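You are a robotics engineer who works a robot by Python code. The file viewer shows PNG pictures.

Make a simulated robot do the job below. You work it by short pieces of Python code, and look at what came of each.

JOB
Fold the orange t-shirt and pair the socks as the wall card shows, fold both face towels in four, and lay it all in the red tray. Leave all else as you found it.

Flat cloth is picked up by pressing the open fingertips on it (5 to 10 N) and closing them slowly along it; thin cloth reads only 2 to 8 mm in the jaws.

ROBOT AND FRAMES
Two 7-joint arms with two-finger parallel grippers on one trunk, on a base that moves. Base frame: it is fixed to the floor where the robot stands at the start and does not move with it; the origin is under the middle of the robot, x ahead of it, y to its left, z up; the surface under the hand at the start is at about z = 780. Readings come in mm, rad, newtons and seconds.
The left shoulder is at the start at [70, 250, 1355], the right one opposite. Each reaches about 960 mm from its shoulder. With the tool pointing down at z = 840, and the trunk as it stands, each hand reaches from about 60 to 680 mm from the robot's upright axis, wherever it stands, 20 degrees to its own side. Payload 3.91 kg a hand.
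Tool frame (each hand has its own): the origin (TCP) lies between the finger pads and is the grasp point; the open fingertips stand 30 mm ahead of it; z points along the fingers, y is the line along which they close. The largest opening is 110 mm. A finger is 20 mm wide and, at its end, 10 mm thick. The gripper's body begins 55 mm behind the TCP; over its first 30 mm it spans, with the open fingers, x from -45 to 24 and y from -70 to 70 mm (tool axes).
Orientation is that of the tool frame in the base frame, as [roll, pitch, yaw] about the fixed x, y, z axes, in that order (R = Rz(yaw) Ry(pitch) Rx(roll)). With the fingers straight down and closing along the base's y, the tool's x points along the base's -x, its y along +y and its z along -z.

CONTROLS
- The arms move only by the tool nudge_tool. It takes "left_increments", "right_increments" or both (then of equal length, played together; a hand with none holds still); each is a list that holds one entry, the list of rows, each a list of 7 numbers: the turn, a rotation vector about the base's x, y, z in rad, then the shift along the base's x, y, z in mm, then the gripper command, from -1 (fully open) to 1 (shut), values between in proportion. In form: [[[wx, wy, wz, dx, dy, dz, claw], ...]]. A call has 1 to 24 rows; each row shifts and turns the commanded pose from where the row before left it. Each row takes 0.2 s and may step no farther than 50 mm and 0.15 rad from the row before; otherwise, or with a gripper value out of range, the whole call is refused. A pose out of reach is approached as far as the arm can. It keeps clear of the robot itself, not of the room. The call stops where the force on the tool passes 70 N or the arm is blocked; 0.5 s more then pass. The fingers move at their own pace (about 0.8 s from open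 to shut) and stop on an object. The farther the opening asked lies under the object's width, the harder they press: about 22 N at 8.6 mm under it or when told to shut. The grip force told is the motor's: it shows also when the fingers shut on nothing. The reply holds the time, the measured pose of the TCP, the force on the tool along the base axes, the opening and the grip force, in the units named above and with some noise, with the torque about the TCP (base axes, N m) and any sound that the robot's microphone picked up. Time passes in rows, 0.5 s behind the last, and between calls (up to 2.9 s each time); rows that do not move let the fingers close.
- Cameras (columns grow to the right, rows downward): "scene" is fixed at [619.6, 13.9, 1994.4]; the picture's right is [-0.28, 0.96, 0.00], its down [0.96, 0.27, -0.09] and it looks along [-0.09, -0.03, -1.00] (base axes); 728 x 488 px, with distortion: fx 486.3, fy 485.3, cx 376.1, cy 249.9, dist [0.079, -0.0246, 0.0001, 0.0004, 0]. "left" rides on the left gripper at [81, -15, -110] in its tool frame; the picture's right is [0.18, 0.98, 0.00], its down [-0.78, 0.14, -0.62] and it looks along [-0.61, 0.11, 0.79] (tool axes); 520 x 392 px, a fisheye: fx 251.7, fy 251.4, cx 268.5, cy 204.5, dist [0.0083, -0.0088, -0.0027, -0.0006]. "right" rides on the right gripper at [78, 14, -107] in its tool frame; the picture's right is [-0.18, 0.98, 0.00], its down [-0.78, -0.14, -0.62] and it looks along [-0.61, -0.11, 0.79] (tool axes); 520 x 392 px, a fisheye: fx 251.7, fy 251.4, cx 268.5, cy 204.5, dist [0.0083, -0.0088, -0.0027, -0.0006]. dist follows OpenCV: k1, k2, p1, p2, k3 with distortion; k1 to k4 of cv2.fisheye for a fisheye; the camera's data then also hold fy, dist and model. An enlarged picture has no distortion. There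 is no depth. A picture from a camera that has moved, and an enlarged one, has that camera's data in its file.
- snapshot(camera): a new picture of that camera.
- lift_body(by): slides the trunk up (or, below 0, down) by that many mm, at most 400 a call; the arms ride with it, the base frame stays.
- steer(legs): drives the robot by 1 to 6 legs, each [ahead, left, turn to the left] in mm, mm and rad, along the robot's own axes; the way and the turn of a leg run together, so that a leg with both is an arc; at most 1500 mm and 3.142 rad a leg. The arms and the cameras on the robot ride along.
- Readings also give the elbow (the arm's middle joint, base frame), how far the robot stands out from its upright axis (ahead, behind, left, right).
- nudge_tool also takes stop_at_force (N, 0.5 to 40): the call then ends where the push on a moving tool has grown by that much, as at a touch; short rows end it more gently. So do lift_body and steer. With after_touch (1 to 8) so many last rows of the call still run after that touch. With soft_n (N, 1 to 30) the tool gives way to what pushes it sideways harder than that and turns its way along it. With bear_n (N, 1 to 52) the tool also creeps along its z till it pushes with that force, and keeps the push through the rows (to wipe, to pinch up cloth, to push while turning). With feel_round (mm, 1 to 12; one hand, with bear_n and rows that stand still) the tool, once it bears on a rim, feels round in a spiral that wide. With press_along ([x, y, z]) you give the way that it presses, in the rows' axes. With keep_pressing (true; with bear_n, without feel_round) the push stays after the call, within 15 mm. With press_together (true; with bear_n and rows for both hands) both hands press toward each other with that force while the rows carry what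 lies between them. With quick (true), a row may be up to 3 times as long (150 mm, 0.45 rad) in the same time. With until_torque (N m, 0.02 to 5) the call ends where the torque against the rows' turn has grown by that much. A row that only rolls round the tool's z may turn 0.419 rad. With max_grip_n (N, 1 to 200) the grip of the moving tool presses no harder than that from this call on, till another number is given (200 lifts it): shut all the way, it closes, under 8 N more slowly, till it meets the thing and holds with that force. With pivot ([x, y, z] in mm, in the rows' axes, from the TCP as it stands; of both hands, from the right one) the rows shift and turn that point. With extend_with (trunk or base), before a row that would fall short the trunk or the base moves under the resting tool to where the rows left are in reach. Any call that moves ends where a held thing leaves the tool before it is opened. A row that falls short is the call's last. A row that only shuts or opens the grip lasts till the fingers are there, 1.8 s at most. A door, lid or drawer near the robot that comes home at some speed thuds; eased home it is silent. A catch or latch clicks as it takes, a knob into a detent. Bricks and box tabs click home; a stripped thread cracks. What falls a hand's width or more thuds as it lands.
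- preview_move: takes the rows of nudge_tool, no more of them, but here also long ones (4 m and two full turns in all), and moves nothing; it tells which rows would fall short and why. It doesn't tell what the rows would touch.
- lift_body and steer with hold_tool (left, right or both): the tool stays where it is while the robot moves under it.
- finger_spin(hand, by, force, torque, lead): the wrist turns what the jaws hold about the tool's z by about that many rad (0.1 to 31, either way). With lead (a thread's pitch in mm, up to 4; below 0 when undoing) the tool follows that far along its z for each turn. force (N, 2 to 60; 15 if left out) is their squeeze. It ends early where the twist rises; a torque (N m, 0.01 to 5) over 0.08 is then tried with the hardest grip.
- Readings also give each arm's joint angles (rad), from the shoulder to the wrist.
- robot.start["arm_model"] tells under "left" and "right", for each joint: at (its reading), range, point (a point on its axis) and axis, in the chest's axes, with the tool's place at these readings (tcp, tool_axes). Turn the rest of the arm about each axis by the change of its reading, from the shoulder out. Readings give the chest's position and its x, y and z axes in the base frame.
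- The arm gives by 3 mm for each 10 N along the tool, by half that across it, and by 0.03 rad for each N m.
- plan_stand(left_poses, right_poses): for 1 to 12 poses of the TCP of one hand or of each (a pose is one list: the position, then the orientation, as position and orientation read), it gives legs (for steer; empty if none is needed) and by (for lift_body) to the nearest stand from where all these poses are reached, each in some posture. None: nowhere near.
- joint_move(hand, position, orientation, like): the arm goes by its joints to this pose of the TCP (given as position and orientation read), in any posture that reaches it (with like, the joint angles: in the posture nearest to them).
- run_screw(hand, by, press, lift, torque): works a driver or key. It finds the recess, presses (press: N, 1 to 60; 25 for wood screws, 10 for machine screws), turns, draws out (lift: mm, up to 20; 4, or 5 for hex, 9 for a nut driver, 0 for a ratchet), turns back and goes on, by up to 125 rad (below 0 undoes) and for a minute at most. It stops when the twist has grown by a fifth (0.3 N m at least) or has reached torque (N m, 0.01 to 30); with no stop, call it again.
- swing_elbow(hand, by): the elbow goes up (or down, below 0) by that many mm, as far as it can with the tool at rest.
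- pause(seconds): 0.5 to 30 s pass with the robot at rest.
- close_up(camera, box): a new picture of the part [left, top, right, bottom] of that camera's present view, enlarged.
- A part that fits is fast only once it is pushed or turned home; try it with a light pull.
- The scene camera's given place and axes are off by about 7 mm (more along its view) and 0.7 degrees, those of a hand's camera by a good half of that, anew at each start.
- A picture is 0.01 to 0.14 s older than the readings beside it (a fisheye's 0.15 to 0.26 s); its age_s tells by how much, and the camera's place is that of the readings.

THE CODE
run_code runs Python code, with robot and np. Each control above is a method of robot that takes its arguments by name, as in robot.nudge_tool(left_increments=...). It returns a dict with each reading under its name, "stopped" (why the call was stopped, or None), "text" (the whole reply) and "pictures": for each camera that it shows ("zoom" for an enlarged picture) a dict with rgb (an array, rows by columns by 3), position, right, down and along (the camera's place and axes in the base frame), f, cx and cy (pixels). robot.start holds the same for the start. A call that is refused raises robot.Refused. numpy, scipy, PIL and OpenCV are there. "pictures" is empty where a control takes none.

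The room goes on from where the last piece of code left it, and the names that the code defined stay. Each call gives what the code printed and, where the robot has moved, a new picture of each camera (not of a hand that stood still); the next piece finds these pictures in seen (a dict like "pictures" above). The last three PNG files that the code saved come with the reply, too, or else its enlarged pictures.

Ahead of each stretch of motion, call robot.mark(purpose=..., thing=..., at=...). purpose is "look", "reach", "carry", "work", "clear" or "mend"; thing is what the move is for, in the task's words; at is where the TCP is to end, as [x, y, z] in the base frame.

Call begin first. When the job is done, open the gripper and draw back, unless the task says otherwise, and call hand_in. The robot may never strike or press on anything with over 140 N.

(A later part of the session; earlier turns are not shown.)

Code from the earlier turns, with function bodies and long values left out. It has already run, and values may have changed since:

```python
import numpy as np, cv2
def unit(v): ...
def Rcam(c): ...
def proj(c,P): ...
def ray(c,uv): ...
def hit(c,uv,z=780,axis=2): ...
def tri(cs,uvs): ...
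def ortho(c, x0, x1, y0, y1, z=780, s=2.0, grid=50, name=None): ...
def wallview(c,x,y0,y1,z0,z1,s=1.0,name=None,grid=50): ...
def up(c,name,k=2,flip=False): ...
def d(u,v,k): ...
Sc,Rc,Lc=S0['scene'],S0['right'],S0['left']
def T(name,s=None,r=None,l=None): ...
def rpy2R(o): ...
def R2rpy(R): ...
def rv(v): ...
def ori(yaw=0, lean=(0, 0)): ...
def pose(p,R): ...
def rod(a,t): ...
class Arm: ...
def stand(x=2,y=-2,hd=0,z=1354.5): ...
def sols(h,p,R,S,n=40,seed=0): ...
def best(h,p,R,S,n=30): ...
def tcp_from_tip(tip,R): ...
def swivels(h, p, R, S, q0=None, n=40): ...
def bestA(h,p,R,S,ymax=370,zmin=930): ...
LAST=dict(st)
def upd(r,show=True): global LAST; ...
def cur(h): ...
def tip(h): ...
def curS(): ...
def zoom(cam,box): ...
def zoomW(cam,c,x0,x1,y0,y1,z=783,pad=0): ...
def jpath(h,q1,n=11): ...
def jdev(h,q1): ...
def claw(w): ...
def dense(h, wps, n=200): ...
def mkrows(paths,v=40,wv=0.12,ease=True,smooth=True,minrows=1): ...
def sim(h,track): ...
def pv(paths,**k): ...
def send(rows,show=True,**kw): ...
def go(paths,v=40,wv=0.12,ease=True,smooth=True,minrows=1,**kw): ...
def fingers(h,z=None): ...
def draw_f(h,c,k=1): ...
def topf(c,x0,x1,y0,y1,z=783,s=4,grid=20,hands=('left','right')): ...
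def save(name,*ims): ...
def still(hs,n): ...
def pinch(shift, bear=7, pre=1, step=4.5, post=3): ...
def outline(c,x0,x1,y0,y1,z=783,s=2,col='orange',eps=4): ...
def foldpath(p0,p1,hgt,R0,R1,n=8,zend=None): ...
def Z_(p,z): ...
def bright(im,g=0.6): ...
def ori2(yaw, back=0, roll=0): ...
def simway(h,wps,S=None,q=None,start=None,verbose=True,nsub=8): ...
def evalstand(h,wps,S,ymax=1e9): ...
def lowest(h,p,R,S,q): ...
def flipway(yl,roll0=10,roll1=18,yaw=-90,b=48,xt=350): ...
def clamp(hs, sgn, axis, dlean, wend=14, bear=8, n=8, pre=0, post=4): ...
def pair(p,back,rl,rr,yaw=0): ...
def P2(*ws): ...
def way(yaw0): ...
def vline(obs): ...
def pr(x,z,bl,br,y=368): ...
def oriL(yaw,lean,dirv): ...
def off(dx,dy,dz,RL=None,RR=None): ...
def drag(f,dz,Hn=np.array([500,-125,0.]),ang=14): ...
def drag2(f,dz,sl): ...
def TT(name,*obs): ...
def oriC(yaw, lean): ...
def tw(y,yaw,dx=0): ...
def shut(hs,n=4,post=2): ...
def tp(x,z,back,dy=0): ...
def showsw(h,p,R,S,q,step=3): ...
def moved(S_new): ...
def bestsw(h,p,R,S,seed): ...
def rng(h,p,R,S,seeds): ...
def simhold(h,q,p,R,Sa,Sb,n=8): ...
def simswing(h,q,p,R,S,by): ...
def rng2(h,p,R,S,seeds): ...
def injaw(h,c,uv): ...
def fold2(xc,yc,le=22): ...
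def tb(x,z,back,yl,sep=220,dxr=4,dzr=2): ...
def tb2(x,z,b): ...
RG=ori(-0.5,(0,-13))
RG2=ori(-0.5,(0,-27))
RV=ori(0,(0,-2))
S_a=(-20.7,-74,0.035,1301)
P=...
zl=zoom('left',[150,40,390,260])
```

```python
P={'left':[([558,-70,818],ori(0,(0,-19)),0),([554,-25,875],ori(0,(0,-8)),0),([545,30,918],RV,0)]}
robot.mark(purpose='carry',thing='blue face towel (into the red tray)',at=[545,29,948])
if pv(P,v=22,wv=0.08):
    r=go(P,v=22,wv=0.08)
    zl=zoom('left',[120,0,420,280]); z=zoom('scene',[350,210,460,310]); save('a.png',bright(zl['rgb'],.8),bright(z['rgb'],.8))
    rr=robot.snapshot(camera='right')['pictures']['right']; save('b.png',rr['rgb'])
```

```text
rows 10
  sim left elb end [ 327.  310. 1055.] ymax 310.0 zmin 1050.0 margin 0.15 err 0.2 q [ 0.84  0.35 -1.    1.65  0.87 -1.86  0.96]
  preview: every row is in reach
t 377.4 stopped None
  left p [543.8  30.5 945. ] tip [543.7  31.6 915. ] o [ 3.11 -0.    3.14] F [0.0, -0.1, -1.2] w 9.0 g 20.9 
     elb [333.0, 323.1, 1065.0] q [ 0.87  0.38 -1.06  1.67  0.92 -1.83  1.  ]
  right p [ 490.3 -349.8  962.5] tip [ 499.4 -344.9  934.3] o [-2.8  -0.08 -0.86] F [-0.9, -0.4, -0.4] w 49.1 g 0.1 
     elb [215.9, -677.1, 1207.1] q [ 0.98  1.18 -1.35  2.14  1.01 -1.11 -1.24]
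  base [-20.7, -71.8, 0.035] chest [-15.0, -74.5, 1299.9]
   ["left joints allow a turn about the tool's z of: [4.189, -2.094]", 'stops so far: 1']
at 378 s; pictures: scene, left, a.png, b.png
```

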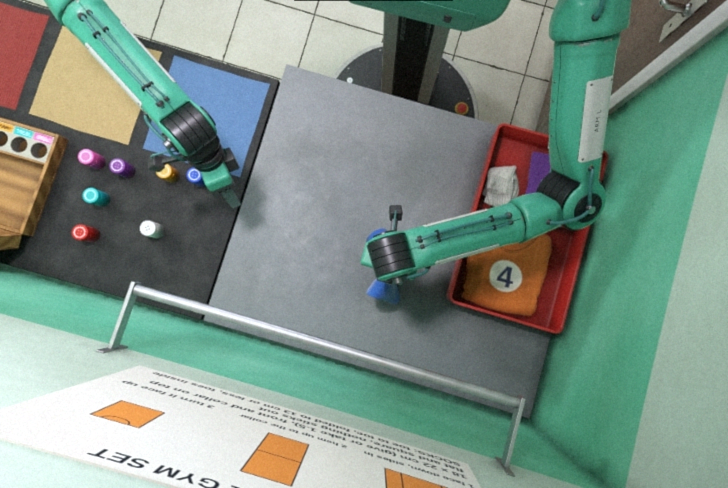

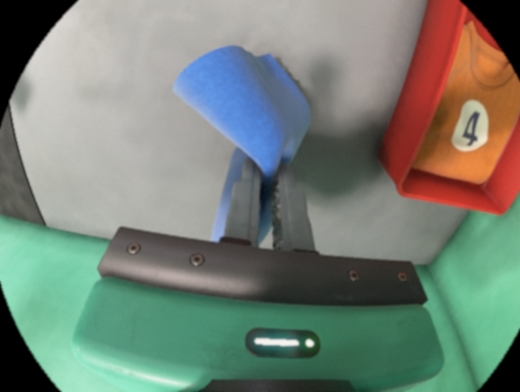

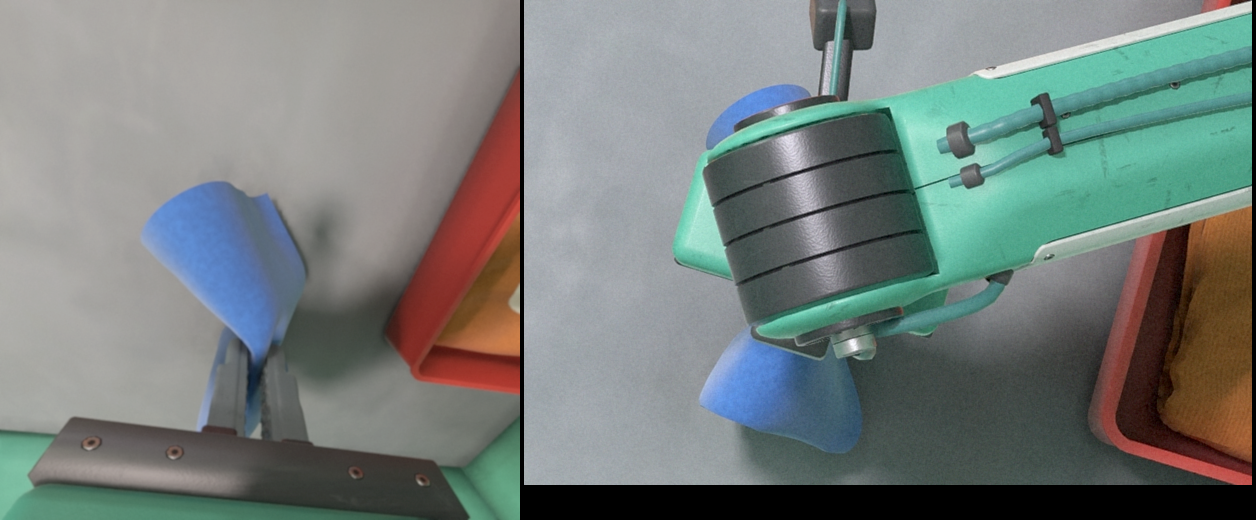

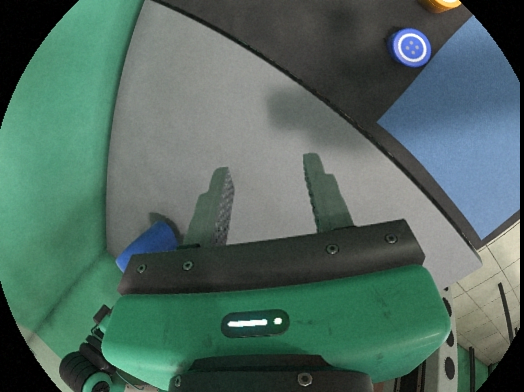

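```python
zr=zoom('right',[100,195,200,285]); zl=zoom('left',[165,30,325,190]); save('a.png',bright(zl['rgb'],.7),bright(zr['rgb'],.7))
```

```text
at 381 s; pictures: a.png
```

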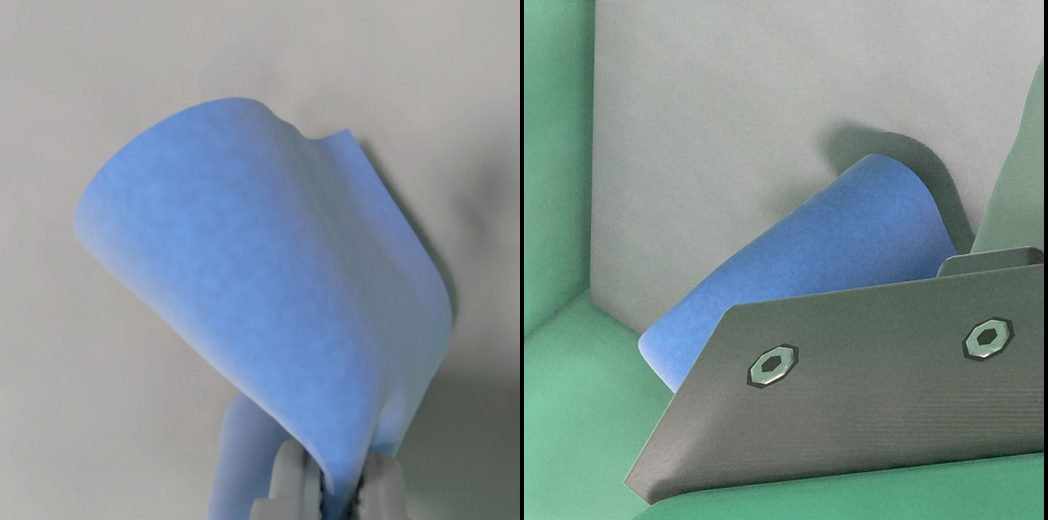

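```python
S_a=(-20.7,-74,0.035,1300); S_b=(-20.7,-74,0.035,1500); S=stand(*S_b); p1=tip('left')
q,Pq,e=simhold('left',np.array(LAST['left_joint angles']),p1,RV,S_a,S_b,5); t=lowest('left',p1,RV,S,q); print(Pq[3].round(),t[1][3].round(),t[2])
for bk in (0,-6):
    o=simway('left',[([470,90,985],ori(0,(bk/2,-2))),([380,185,992],ori(0,(bk,-2))),([290,265,985],ori(0,(bk,-2))),([252,325,955],ori(0,(0,-3))),([252,350,872],ori(0,(0,-7))),([253,409,823],ori(0,(0,-20)))],S=S,q=t[0],start=(p1,RV),nsub=5)
```

```text
[ 294.  287. 1211.] [ 187.  124. 1133.] 0.2616604429302316
  left tip [470.  90. 985.] elb [ 120.  159. 1109.] ymax 159 wr [ 470.   82. 1205.] m 0.11(j6) err 0 q [ 0.15 -0.05 -0.25  1.72 -0.04 -1.89  0.21]
  left tip [380. 185. 992.] elb [  29.  219. 1102.] ymax 219 wr [ 380.  177. 1212.] m 0.08(j6) err 0 q [-0.07  0.1  -0.12  2.01  0.06 -1.93  0.11]
  left tip [290. 265. 985.] elb [ -72.  262. 1124.] ymax 262 wr [ 290.  257. 1205.] m 0.09(j6) err 0 q [-0.33  0.21  0.07  2.17  0.2  -1.84  0.02]
  left tip [252. 325. 955.] elb [-116.  285. 1146.] ymax 285 wr [ 252.  314. 1175.] m 0.19(j6) err 0 q [-0.46  0.27  0.2   2.12  0.28 -1.7  -0.07]
  left tip [252. 350. 872.] elb [-112.  282. 1144.] ymax 284 wr [ 252.  323. 1090.] m 0.36(j6) err 0 q [-0.45  0.26  0.16  1.89  0.18 -1.47 -0.09]
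  left tip [253. 409. 823.] elb [ -98.  288. 1140.] ymax 288 wr [ 253.  334. 1030.] m 0.57(j6) err 0 q [-0.41  0.28  0.12  1.7  -0.05 -1.3  -0.02]
  left tip [470.  90. 985.] elb [ 110.  162. 1107.] ymax 162 wr [ 458.   82. 1205.] m 0.16(j6) err 0 q [ 0.13 -0.04 -0.26  1.76 -0.05 -1.85  0.21]
  left tip [380. 185. 992.] elb [   5.  224. 1104.] ymax 224 wr [ 357.  177. 1211.] m 0.16(j6) err 0 q [-0.13  0.12 -0.12  2.06  0.06 -1.82  0.12]
  left tip [290. 265. 985.] elb [ -97.  268. 1134.] ymax 268 wr [ 267.  257. 1204.] m 0.20(j6) err 0 q [-0.4   0.23  0.08  2.21  0.21 -1.71  0.03]
  left tip [252. 325. 955.] elb [-117.  296. 1150.] ymax 296 wr [ 252.  314. 1175.] m 0.30(j6) err 0 q [-0.46  0.3   0.18  2.12  0.3  -1.69 -0.04]
  left tip [252. 350. 872.] elb [-113.  291. 1147.] ymax 295 wr [ 252.  323. 1090.] m 0.37(j6) err 0 q [-0.45  0.29  0.14  1.89  0.2  -1.46 -0.06]
  left tip [253. 409. 823.] elb [ -98.  297. 1142.] ymax 297 wr [ 253.  334. 1030.] m 0.58(j6) err 0 q [-0.41  0.3   0.09  1.7  -0.03 -1.3   0.01]
at 381 s; pictures: none, as the robot has not moved
```

```python
r=upd(robot.lift_body(by=196,hold_tool='left'),False)
t=lowest('left',tip('left'),cur('left')[1],curS(),LAST['left_joint angles']); print(LAST['left_elbow'],t[1][3].round())
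r=upd(robot.swing_elbow(hand='left',by=float(t[1][3,2]-LAST['left_elbow'][2]-25)))
P={'left':[([480,80,985],ori(0,(-3,-2)),0),([380,185,993],ori(0,(-5,-2)),0),([292,265,988],ori(0,(-4,-2)),0),([252,328,968],ori(0,(0,-2)),0)]}
o=simway('left',[w[:2] for w in P['left']]+[([252,350,872],ori(0,(0,-7))),([253,409,823],ori(0,(0,-20)))])
robot.mark(purpose='carry',thing='blue face towel (into the red tray)',at=[252,327,998])
if max(x[2] for x in o)<335 and pv(P,v=26,wv=0.07):
    r=go(P,v=26,wv=0.07)
    zl=zoom('left',[100,0,440,280]); z=zoomW('scene',Sc,130,400,230,470,860); save('a.png',bright(zl['rgb'],.8),bright(z['rgb'],.8))
```

```text
[294.0, 292.8, 1207.0] [ 188.  124. 1128.]
t 386.1 stopped None
  left p [544.3  31.3 944.3] tip [544.2  32.3 914.3] o [ 3.11 -0.    3.14] F [-0.3, -0.4, -0.8] w 9.0 g 20.5 
     elb [192.0, 151.1, 1126.9] q [ 0.34 -0.06 -0.38  1.31  0.04 -1.66  0.34]
  right p [ 490.5 -349.8 1158.2] tip [ 499.6 -344.9 1130. ] o [-2.8  -0.08 -0.86] F [-0.9, -0.3, -0.4] w 49.1 g 0.1 
     elb [218.0, -677.2, 1406.9] q [ 1.    1.18 -1.38  2.14  1.01 -1.1  -1.23]
  base [-20.7, -71.8, 0.035] chest [-14.6, -75.4, 1496.6]
   ['left hand out of reach, approached as far as the arm can: row 1', 'stops so far: 1']
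  left tip [480.  80. 985.] elb [ 130.  189. 1107.] ymax 189 wr [ 468.   72. 1205.] m 0.15(j6) err 0 q [ 0.18  0.04 -0.35  1.74  0.05 -1.85  0.32]
  left tip [380. 185. 993.] elb [  16.  265. 1107.] ymax 265 wr [ 361.  177. 1212.] m 0.15(j6) err 0 q [-0.11  0.23 -0.19  2.07  0.16 -1.83  0.24]
  left tip [292. 265. 988.] elb [ -84.  314. 1142.] ymax 314 wr [ 277.  257. 1207.] m 0.18(j6) err 0 q [-0.38  0.36  0.01  2.21  0.3  -1.74  0.16]
  left tip [252. 328. 968.] elb [-118.  341. 1168.] ymax 341 wr [ 252.  320. 1188.] m 0.28(j6) err 0 q [-0.49  0.43  0.16  2.16  0.42 -1.68  0.08]
  left tip [252. 350. 872.] elb [-112.  328. 1160.] ymax 339 wr [ 252.  323. 1090.] m 0.36(j6) err 0 q [-0.47  0.4   0.07  1.9   0.26 -1.44  0.05]
  left tip [253. 409. 823.] elb [ -96.  329. 1153.] ymax 330 wr [ 253.  334. 1030.] m 0.59(j6) err 0 q [-0.42  0.4   0.01  1.71  0.02 -1.3   0.11]
at 386 s; pictures: scene, right
```

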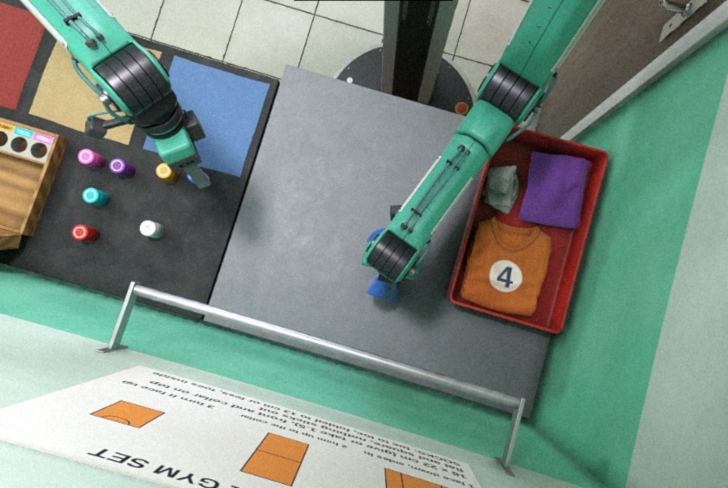

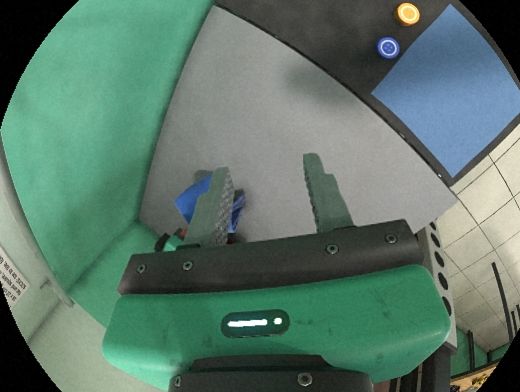

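```python
if pv(P,v=26,wv=0.07):
    r=go(P,v=26,wv=0.07)
    zl=zoom('left',[100,0,440,280]); z=zoomW('scene',Sc,130,400,230,470,860); save('a.png',bright(zl['rgb'],.8),bright(z['rgb'],.8))
```

```text
rows 19
  sim left elb end [-118.  341. 1169.] ymax 341.0 zmin 1101.0 margin 0.14 err 0.2 q [-0.49  0.43  0.15  2.16  0.42 -1.67  0.08]
  preview: every row is in reach
t 392.3 stopped None
  left p [252.5 326.4 998.5] tip [252.6 327.3 968.5] o [ 3.11  0.   -3.14] F [0.4, -0.2, -0.6] w 9.0 g 20.7 
     elb [-120.0, 336.1, 1165.9] q [-0.5   0.41  0.17  2.16  0.41 -1.68  0.06]
  right p [ 490.2 -349.4 1158.6] tip [ 499.3 -344.5 1130.4] o [-2.8  -0.08 -0.86] F [-0.7, -0.5, -0.3] w 49.1 g 0.1 
     elb [219.1, -676.9, 1406.9] q [ 1.    1.17 -1.38  2.13  1.01 -1.1  -1.24]
  base [-20.7, -71.8, 0.035] chest [-16.7, -73.8, 1496.5]
   ["left joints allow a turn about the tool's z of: [3.84, -1.745]", 'stops so far: 1']
at 392 s; pictures: scene, left, a.png
```

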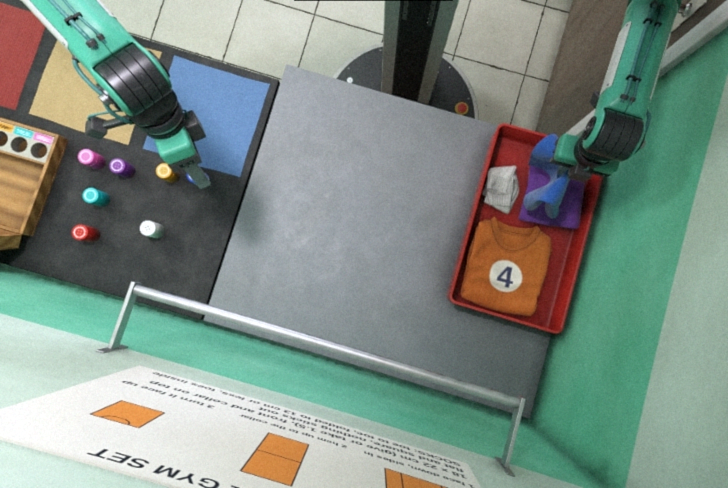

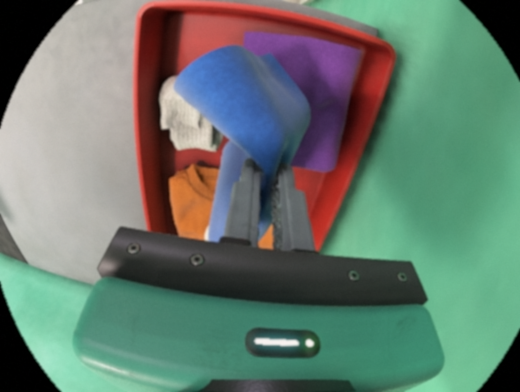

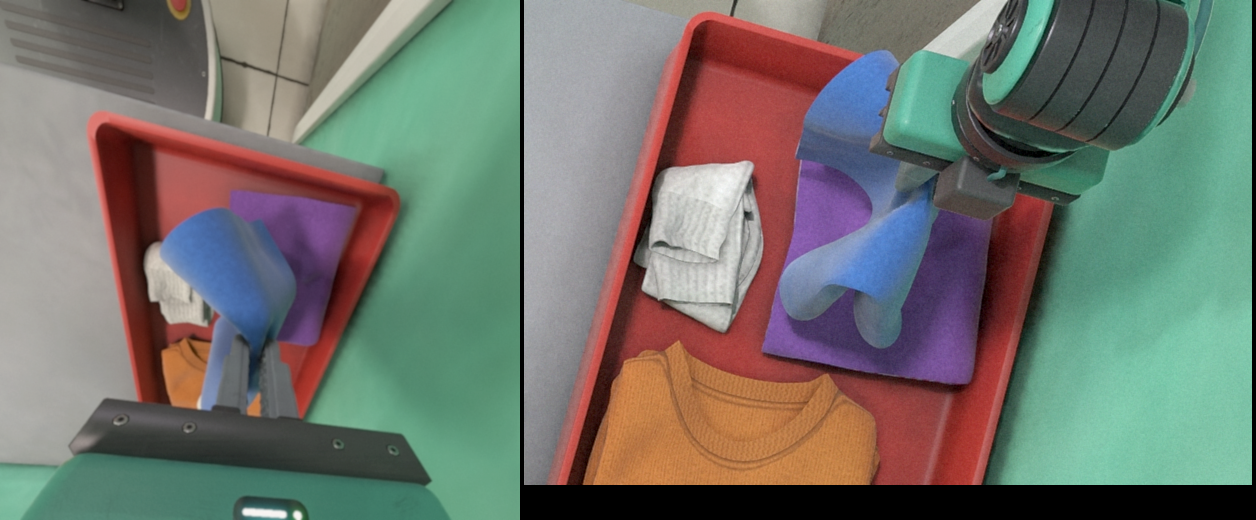

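```python
P={'left':[([252,300,958],ori(0,(0,-2)),0),([252,306,932],ori(0,(0,-2)),0),([252,324,903],ori(0,(0,-4)),0),([252,356,874],ori(0,(0,-8)),0)]}
robot.mark(purpose='carry',thing='blue face towel (lay it on the purple one)',at=[252,400,853])
if pv(P,v=15,wv=0.07):
    r=go(P,v=15,wv=0.07)
    zl=zoom('left',[140,0,400,240]); z=zoomW('scene',Sc,140,370,260,440,830); save('a.png',bright(zl['rgb'],.8),bright(z['rgb'],.8))
```

```text
rows 10
  sim left elb end [-113.  329. 1159.] ymax 337.0 zmin 1157.0 margin 0.32 err 0.3 q [-0.47  0.4   0.07  1.9   0.25 -1.45  0.05]
  preview: every row is in reach
t 395.0 stopped None
  left p [251.6 352.6 903.1] tip [251.5 356.8 873.4] o [ 3.   -0.   -3.14] F [-0.1, -0.6, -0.6] w 9.0 g 21.0 
     elb [-114.0, 330.1, 1161.1] q [-0.48  0.4   0.07  1.91  0.25 -1.44  0.05]
  right p [ 490.2 -349.5 1158.6] tip [ 499.3 -344.6 1130.4] o [-2.8  -0.08 -0.86] F [-0.7, -0.5, -0.4] w 49.1 g 0.1 
     elb [219.1, -676.9, 1406.9] q [ 1.    1.17 -1.38  2.13  1.01 -1.1  -1.24]
  base [-20.7, -71.8, 0.035] chest [-16.7, -73.9, 1496.5]
   ["left joints allow a turn about the tool's z of: [4.014, -1.745]", 'stops so far: 1']
at 395 s; pictures: scene, left, a.png
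```

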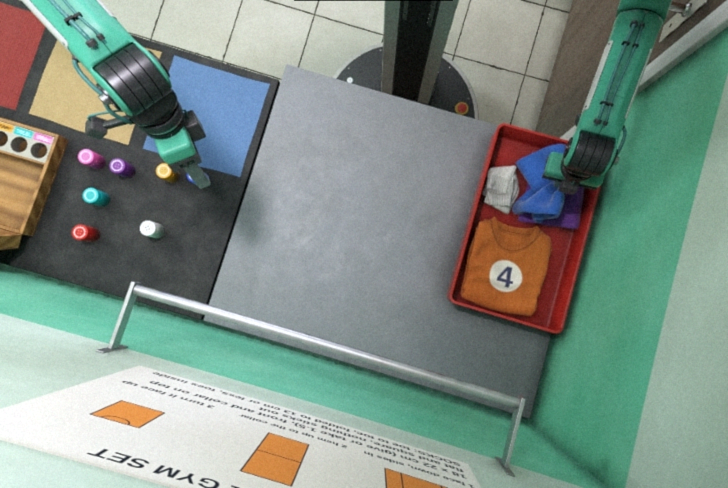

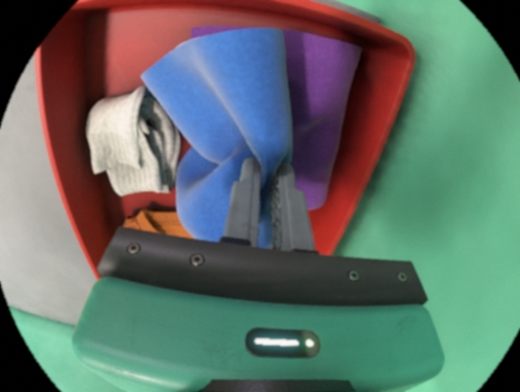

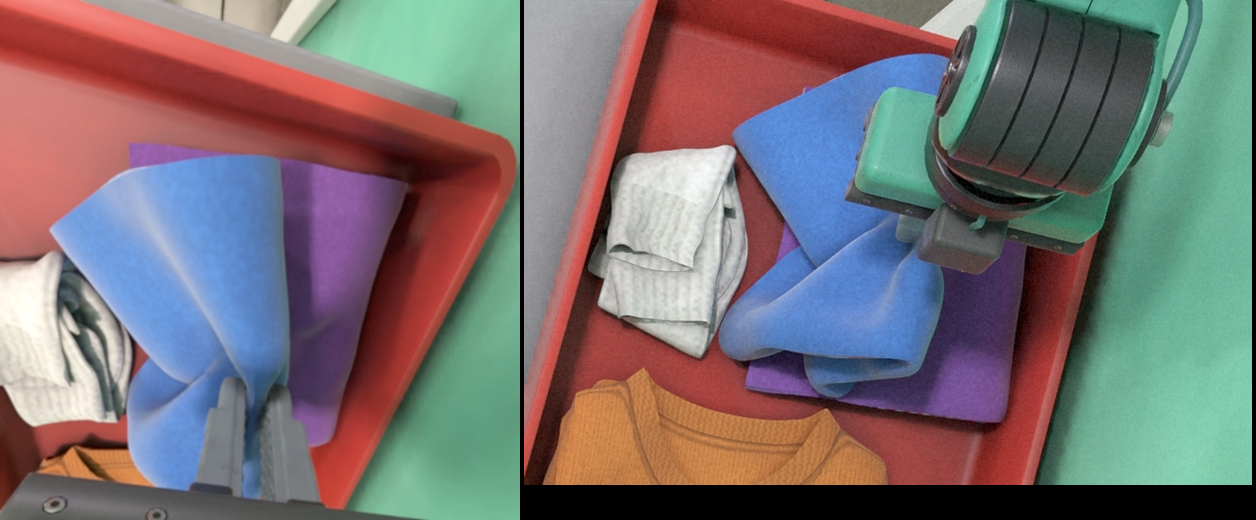

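```python
P={'left':[([252,392,858],ori(0,(0,-15)),0),([252,416,842],ori(0,(0,-23)),0),([252,416,828],ori(0,(0,-23)),0)]}
if pv(P,v=13,wv=0.06):
    r=go(P,v=13,wv=0.06,stop_at_force=8)
    zl=zoom('left',[60,0,400,260]); z=zoomW('scene',Sc,140,370,260,460,830); save('a.png',bright(zl['rgb'],.8),bright(z['rgb'],.8))
```

```text
rows 8
  sim left elb end [ -98.  330. 1153.] ymax 336.0 zmin 1153.0 margin 0.56 err 0.3 q [-0.42  0.4   0.    1.72 -0.03 -1.32  0.13]
  preview: every row is in reach
t 398.5 stopped None
  left p [253.1 403.3 856.3] tip [253.2 415.  828.7] o [2.74 0.   3.14] F [0.3, -0.2, 0.5] w 9.0 g 20.1 
     elb [-99.0, 330.0, 1153.9] q [-0.43  0.4   0.    1.73 -0.04 -1.31  0.13]
  right p [ 490.2 -349.4 1158.6] tip [ 499.3 -344.5 1130.4] o [-2.8  -0.08 -0.86] F [-0.9, -0.5, -0.5] w 49.1 g 0.0 
     elb [219.1, -676.9, 1406.9] q [ 1.    1.17 -1.38  2.13  1.01 -1.1  -1.24]
  base [-20.7, -71.8, 0.035] chest [-16.6, -73.8, 1496.5]
   ["left joints allow a turn about the tool's z of: [4.014, -1.92]", 'stops so far: 1']
at 399 s; pictures: scene, left, a.png
```

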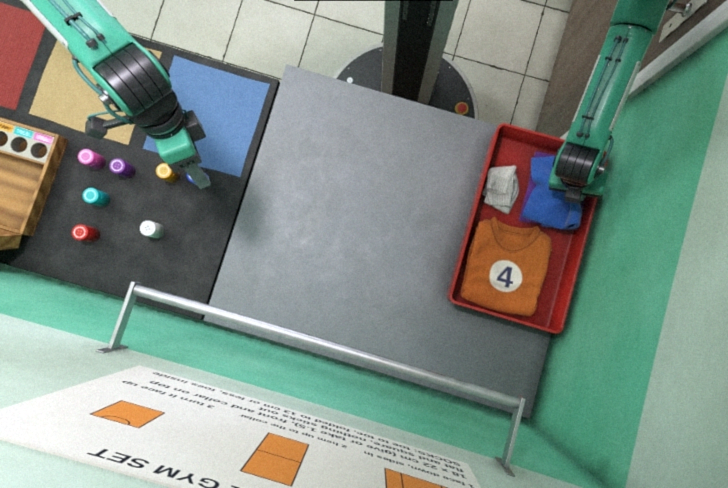

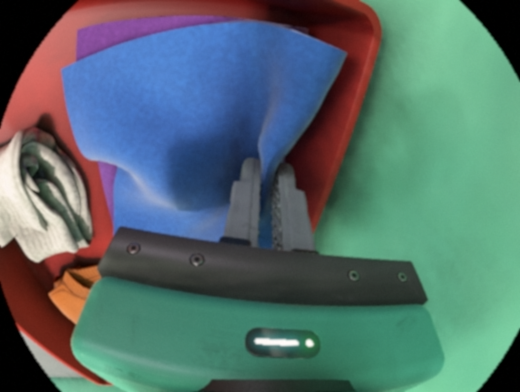

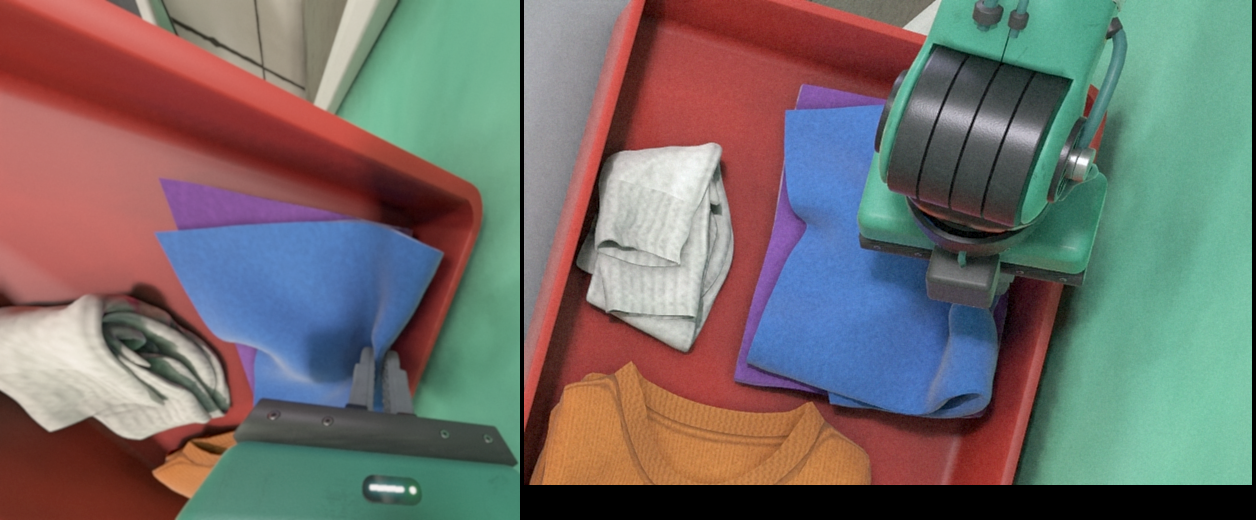

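```python
z=zoom('scene',[515,190,595,243]); save('a.png',bright(z['rgb'],.65))
zl=zoom('left',[50,0,370,130]); save('b.png',bright(zl['rgb'],.7))
print(hit(z,[(100,250)],815))
```

```text
[[339.8233998  310.97965357 815.        ]]
at 402 s; pictures: a.png, b.png
```

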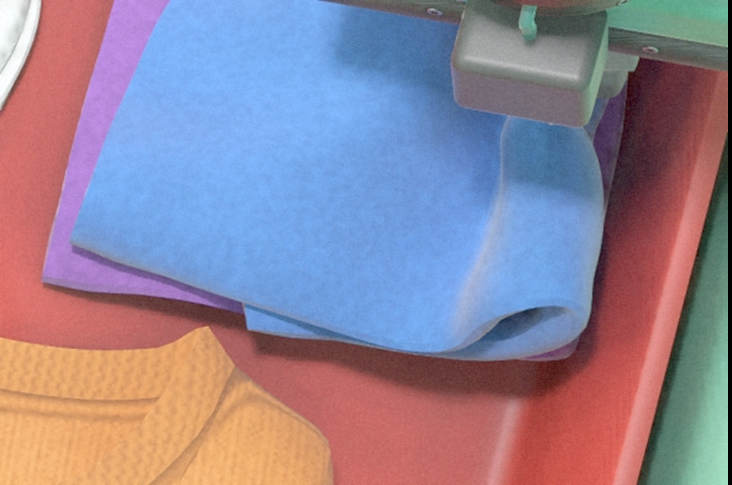

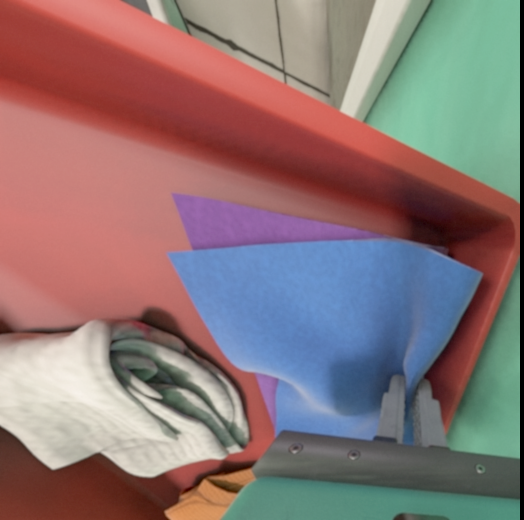

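```python
P={'left':[([252,404,880],ori(0,(0,-17)),0),([252,365,940],ori(0,(0,-9)),0),([252,305,972],ori(0,(-2,-3)),0),([254,254,966],ori(0,(-2,0)),0)]}
robot.mark(purpose='mend',thing='blue face towel (its lower half landed short; lift to lay it again)',at=[253,254,996])
if pv(P,v=20,wv=0.07):
    r=go(P,v=20,wv=0.07)
    zl=zoom('left',[140,0,400,240]); z=zoomW('scene',Sc,140,370,180,400,860); save('a.png',bright(zl['rgb'],.8),bright(z['rgb'],.8))
    z2=zoom('scene',[515,190,595,243]); save('b.png',bright(z2['rgb'],.55))
```

```text
rows 13
  sim left elb end [-120.  299. 1150.] ymax 347.0 zmin 1150.0 margin 0.29 err 0.1 q [-0.48  0.32  0.02  2.22  0.29 -1.68  0.14]
  preview: every row is in reach
t 404.9 stopped None
  left p [253.  253.6 996.2] tip [254.  253.6 966.2] o [-3.14  0.03 -3.14] F [0.5, -0.6, -0.8] w 8.8 g 20.3 
     elb [-121.8, 297.0, 1151.0] q [-0.48  0.31  0.03  2.22  0.29 -1.68  0.13]
  right p [ 490.2 -349.9 1158.5] tip [ 499.3 -345.  1130.3] o [-2.8  -0.08 -0.86] F [-0.8, -0.5, -0.4] w 49.1 g 0.0 
     elb [219.1, -676.9, 1406.9] q [ 1.    1.17 -1.38  2.13  1.01 -1.1  -1.24]
  base [-20.7, -71.8, 0.035] chest [-16.6, -74.3, 1496.4]
   ["left joints allow a turn about the tool's z of: [4.014, -1.222]", 'stops so far: 1']
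at 405 s; pictures: scene, left, a.png, b.png
```

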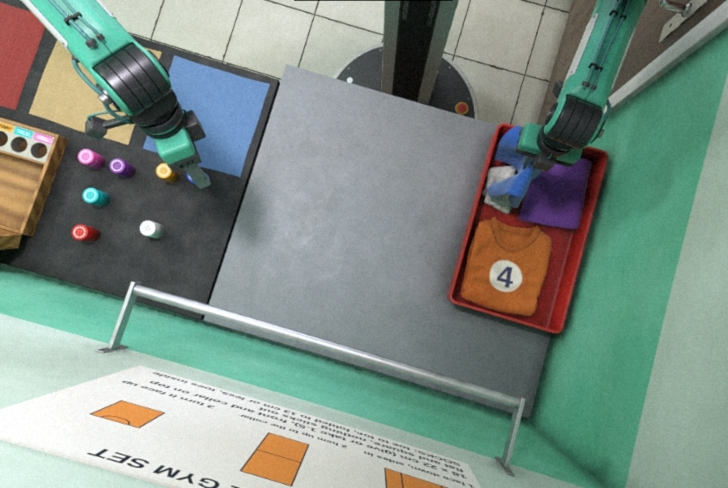

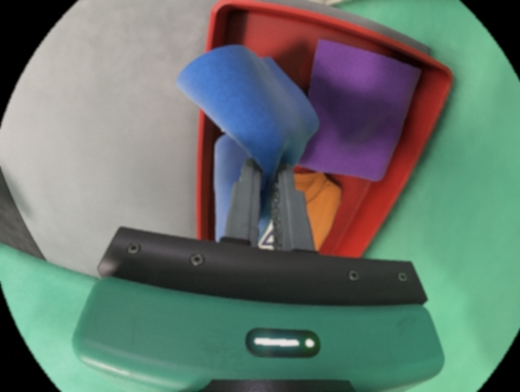

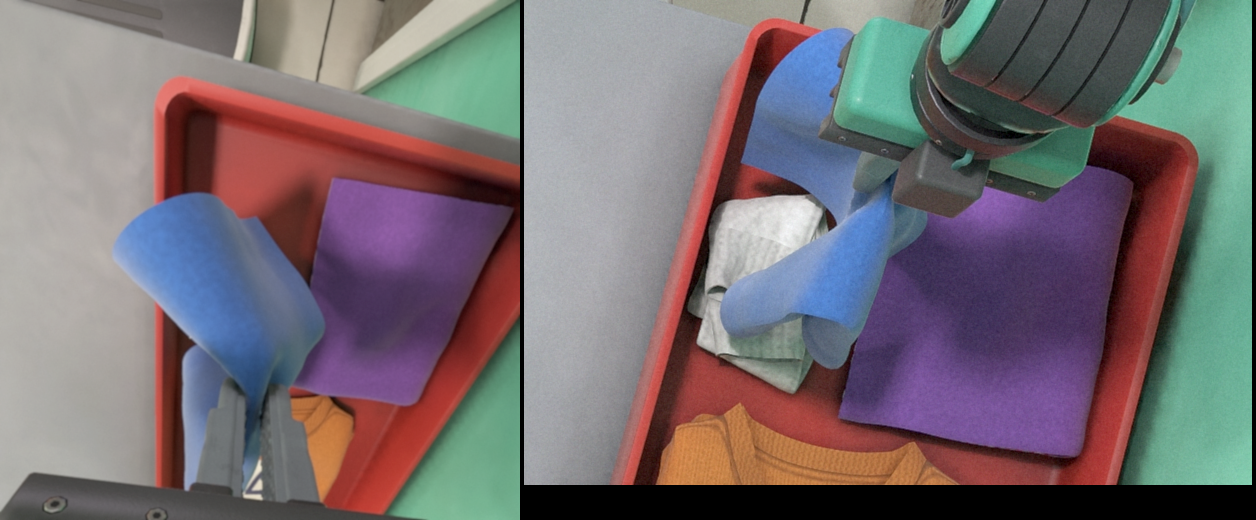

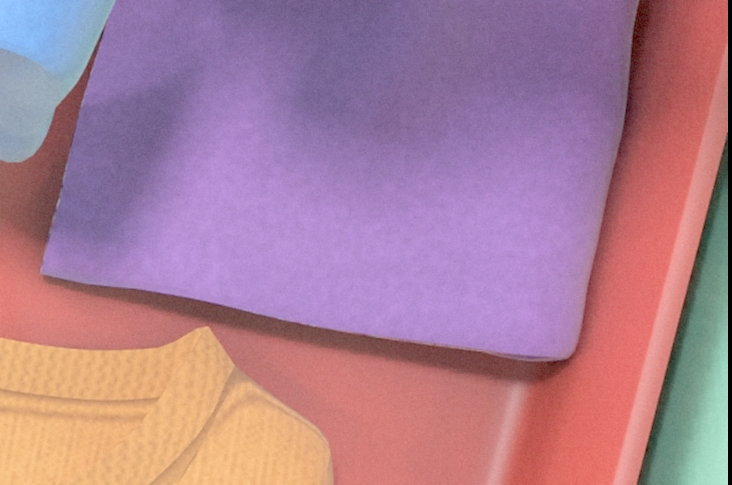

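```python
P={'left':[([254,262,953],ori(0,(-1,0)),0),([253,297,932],ori(0,(0,0)),0),([253,334,911],ori(0,(0,-2)),0),([253,357,889],ori(0,(0,-6)),0)]}
robot.mark(purpose='mend',thing='blue face towel (lay it on the purple one again)',at=[253,401,855])
if pv(P,v=15,wv=0.07):
    r=go(P,v=15,wv=0.07)
    zl=zoom('left',[140,0,400,240]); z=zoomW('scene',Sc,140,370,260,440,830); save('a.png',bright(zl['rgb'],.8),bright(z['rgb'],.8))
    z2=zoom('scene',[505,180,595,240]); save('b.png',bright(z2['rgb'],.65))
```

```text
rows 10
  sim left elb end [-114.  330. 1160.] ymax 330.0 zmin 1149.0 margin 0.3 err 0.3 q [-0.47  0.4   0.11  1.94  0.3  -1.48  0.02]
  preview: every row is in reach
t 408.1 stopped None
  left p [252.4 354.6 918.7] tip [252.4 357.9 888.9] o [ 3.03  0.   -3.14] F [0.2, -0.6, -0.4] w 8.8 g 20.0 
     elb [-116.1, 331.9, 1161.9] q [-0.48  0.4   0.11  1.94  0.3  -1.48  0.03]
  right p [ 490.3 -349.5 1158.6] tip [ 499.4 -344.6 1130.4] o [-2.8  -0.08 -0.86] F [-0.8, -0.4, -0.5] w 49.1 g 0.0 
     elb [219.1, -676.9, 1406.9] q [ 1.    1.17 -1.38  2.13  1.01 -1.1  -1.24]
  base [-20.7, -71.8, 0.035] chest [-16.6, -73.7, 1496.5]
   ["left joints allow a turn about the tool's z of: [3.84, -1.745]", 'stops so far: 1']
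at 408 s; pictures: scene, left, a.png, b.png
```

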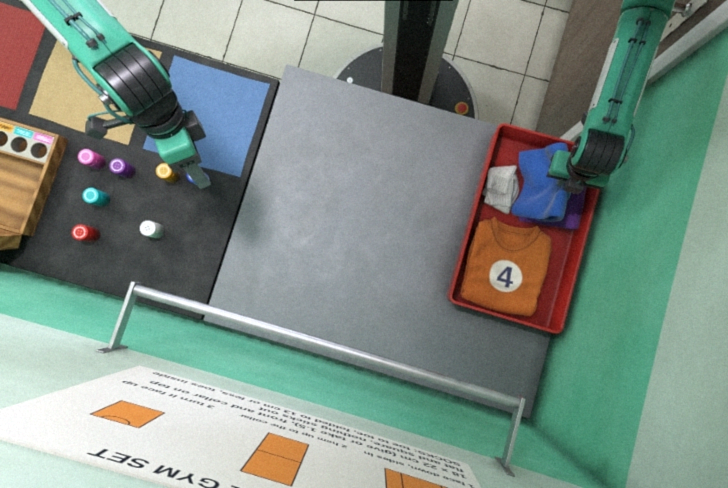

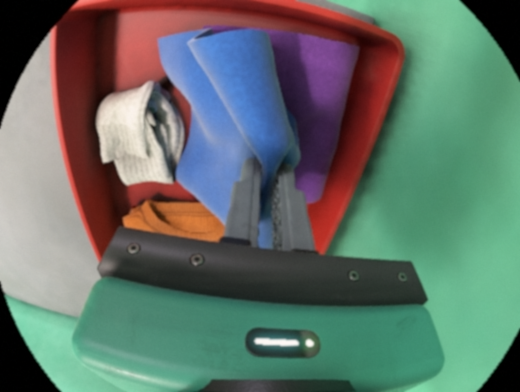

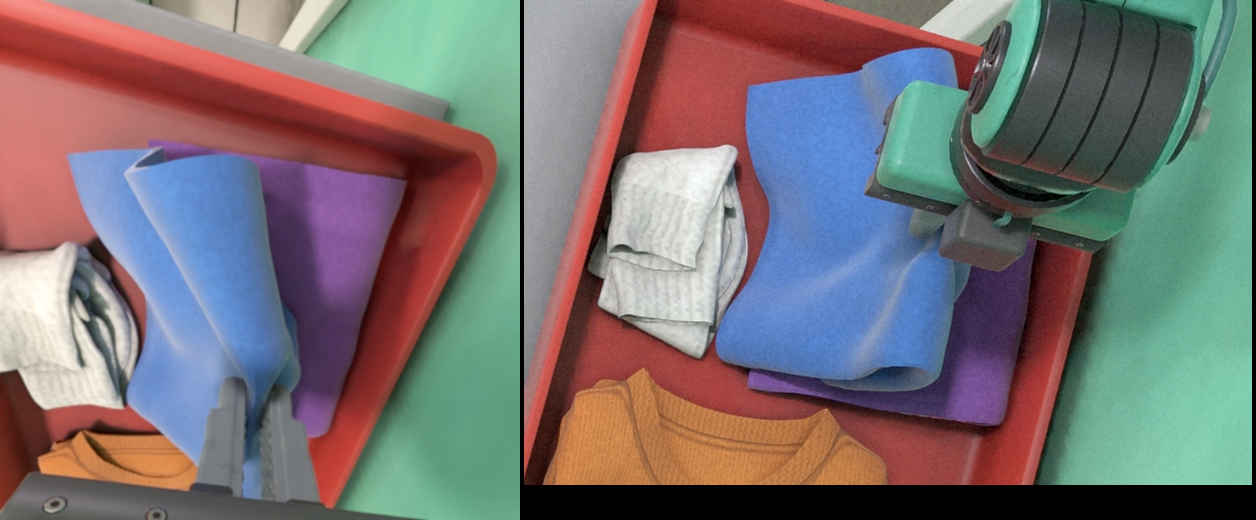

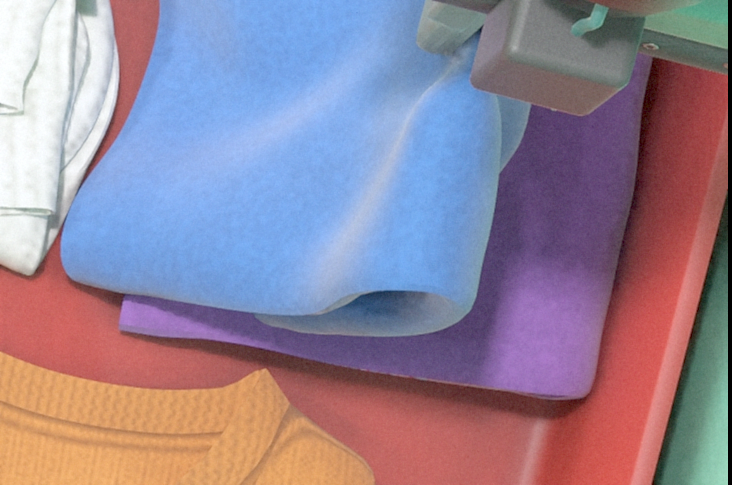

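```python
print(hit(z2,[(255,316),(65,270),(470,300)],815).round())
robot.mark(purpose='mend',thing='blue face towel (touch down earlier so the halves end even)',at=[253,401,855])
P={'left':[([253,345,928],ori(0,(0,-3)),0),([253,300,958],ori(0,(-1,0)),0),([254,254,958],ori(0,(-1,0)),0)]}
P2_={'left':[([254,272,927],ori(0,(0,0)),0),([253,294,901],ori(0,(0,-1)),0),([253,322,878],ori(0,(0,-3)),0),([253,352,858],ori(0,(0,-7)),0)]}
if pv(P,v=20,wv=0.07):
    r=go(P,v=20,wv=0.07,show=False)
    r=go(P2_,v=15,wv=0.07)
    zl=zoom('left',[120,0,400,240]); z=zoomW('scene',Sc,140,370,240,440,830); save('a.png',bright(zl['rgb'],.8),bright(z['rgb'],.8))
    z2=zoom('scene',[500,180,590,240]); save('b.png',bright(z2['rgb'],.65))
```

```text
[[337. 337. 815.]
 [339. 278. 815.]
 [314. 398. 815.]]
rows 8
  sim left elb end [-116.  299. 1149.] ymax 336.0 zmin 1149.0 margin 0.32 err 0.2 q [-0.47  0.32  0.01  2.19  0.29 -1.68  0.14]
  preview: every row is in reach
t 413.1 stopped None
  left p [253.5 348.5 887.4] tip [253.4 352.1 857.6] o [ 3.02 -0.   -3.14] F [0.0, -0.7, -0.9] w 8.8 g 19.9 
     elb [-110.0, 325.1, 1156.9] q [-0.46  0.39  0.06  1.86  0.26 -1.41  0.04]
  right p [ 490.2 -349.6 1158.6] tip [ 499.3 -344.7 1130.4] o [-2.8  -0.08 -0.86] F [-0.9, -0.3, -0.5] w 49.1 g 0.0 
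     elb [219.1, -676.9, 1406.9] q [ 1.    1.17 -1.38  2.13  1.01 -1.1  -1.24]
  base [-20.7, -71.8, 0.035] chest [-16.7, -73.8, 1496.6]
   ["left joints allow a turn about the tool's z of: [4.014, -1.745]", 'stops so far: 1']
at 413 s; pictures: scene, left, a.png, b.png
```

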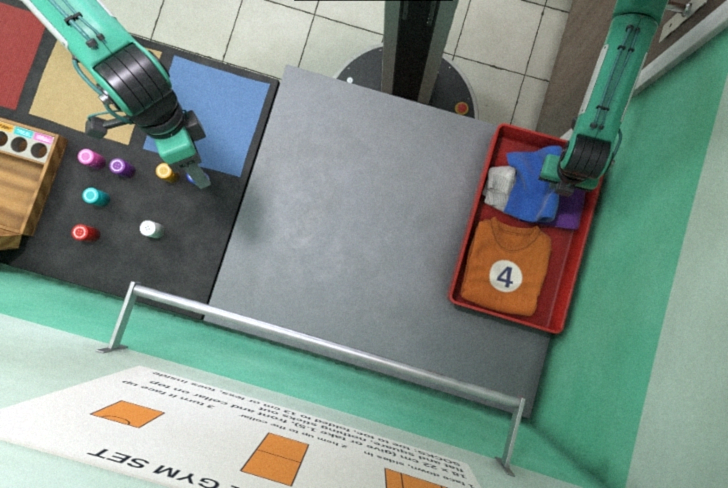

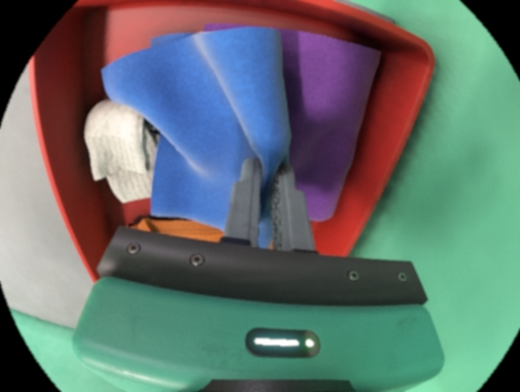

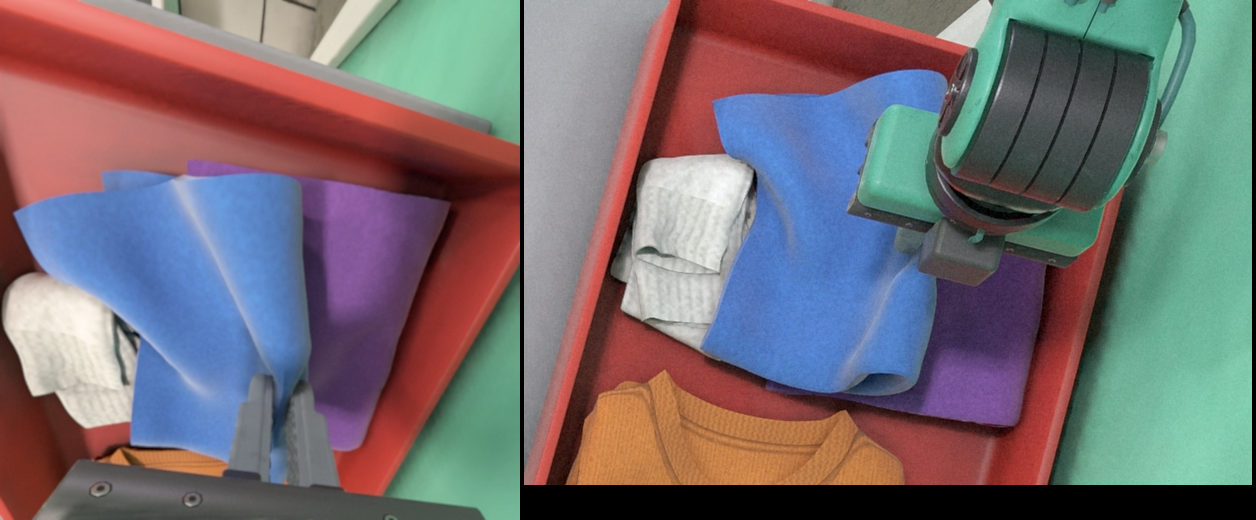

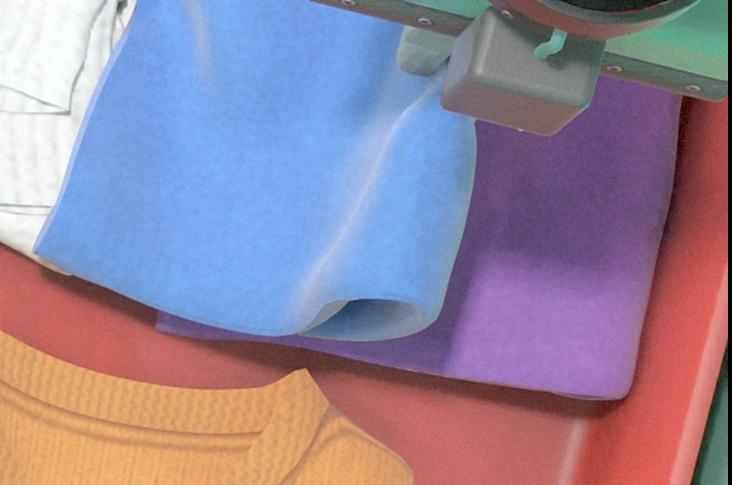

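```python
P={'left':[([253,385,843],ori(0,(0,-14)),0),([253,414,832],ori(0,(0,-22)),0),([253,415,827],ori(0,(0,-22)),0)]}
if pv(P,v=12,wv=0.06):
    r=go(P,v=12,wv=0.06,stop_at_force=8)
    zl=zoom('left',[40,0,400,260]); z=zoomW('scene',Sc,140,370,240,460,830); save('a.png',bright(zl['rgb'],.8),bright(z['rgb'],.8))
    z2=zoom('scene',[505,180,595,240]); save('b.png',bright(z2['rgb'],.65))
```

```text
rows 7
  sim left elb end [ -97.  329. 1152.] ymax 331.0 zmin 1152.0 margin 0.6 err 0.3 q [-0.42  0.4   0.01  1.71 -0.02 -1.31  0.12]
  preview: every row is in reach
t 416.3 stopped None
  left p [253.  402.9 856. ] tip [253.1 414.1 828.2] o [2.76 0.   3.14] F [0.5, -1.1, 0.3] w 8.8 g 19.8 
     elb [-100.0, 329.1, 1154.0] q [-0.43  0.4   0.02  1.73 -0.01 -1.31  0.12]
  right p [ 490.2 -349.7 1158.6] tip [ 499.3 -344.8 1130.4] o [-2.8  -0.08 -0.86] F [-0.9, -0.4, -0.6] w 49.1 g 0.2 
     elb [219.1, -676.9, 1406.9] q [ 1.    1.17 -1.38  2.13  1.01 -1.1  -1.24]
  base [-20.7, -71.8, 0.035] chest [-16.7, -73.9, 1496.6]
   ["left joints allow a turn about the tool's z of: [4.014, -1.92]", 'stops so far: 1']
at 416 s; pictures: scene, left, a.png, b.png
```

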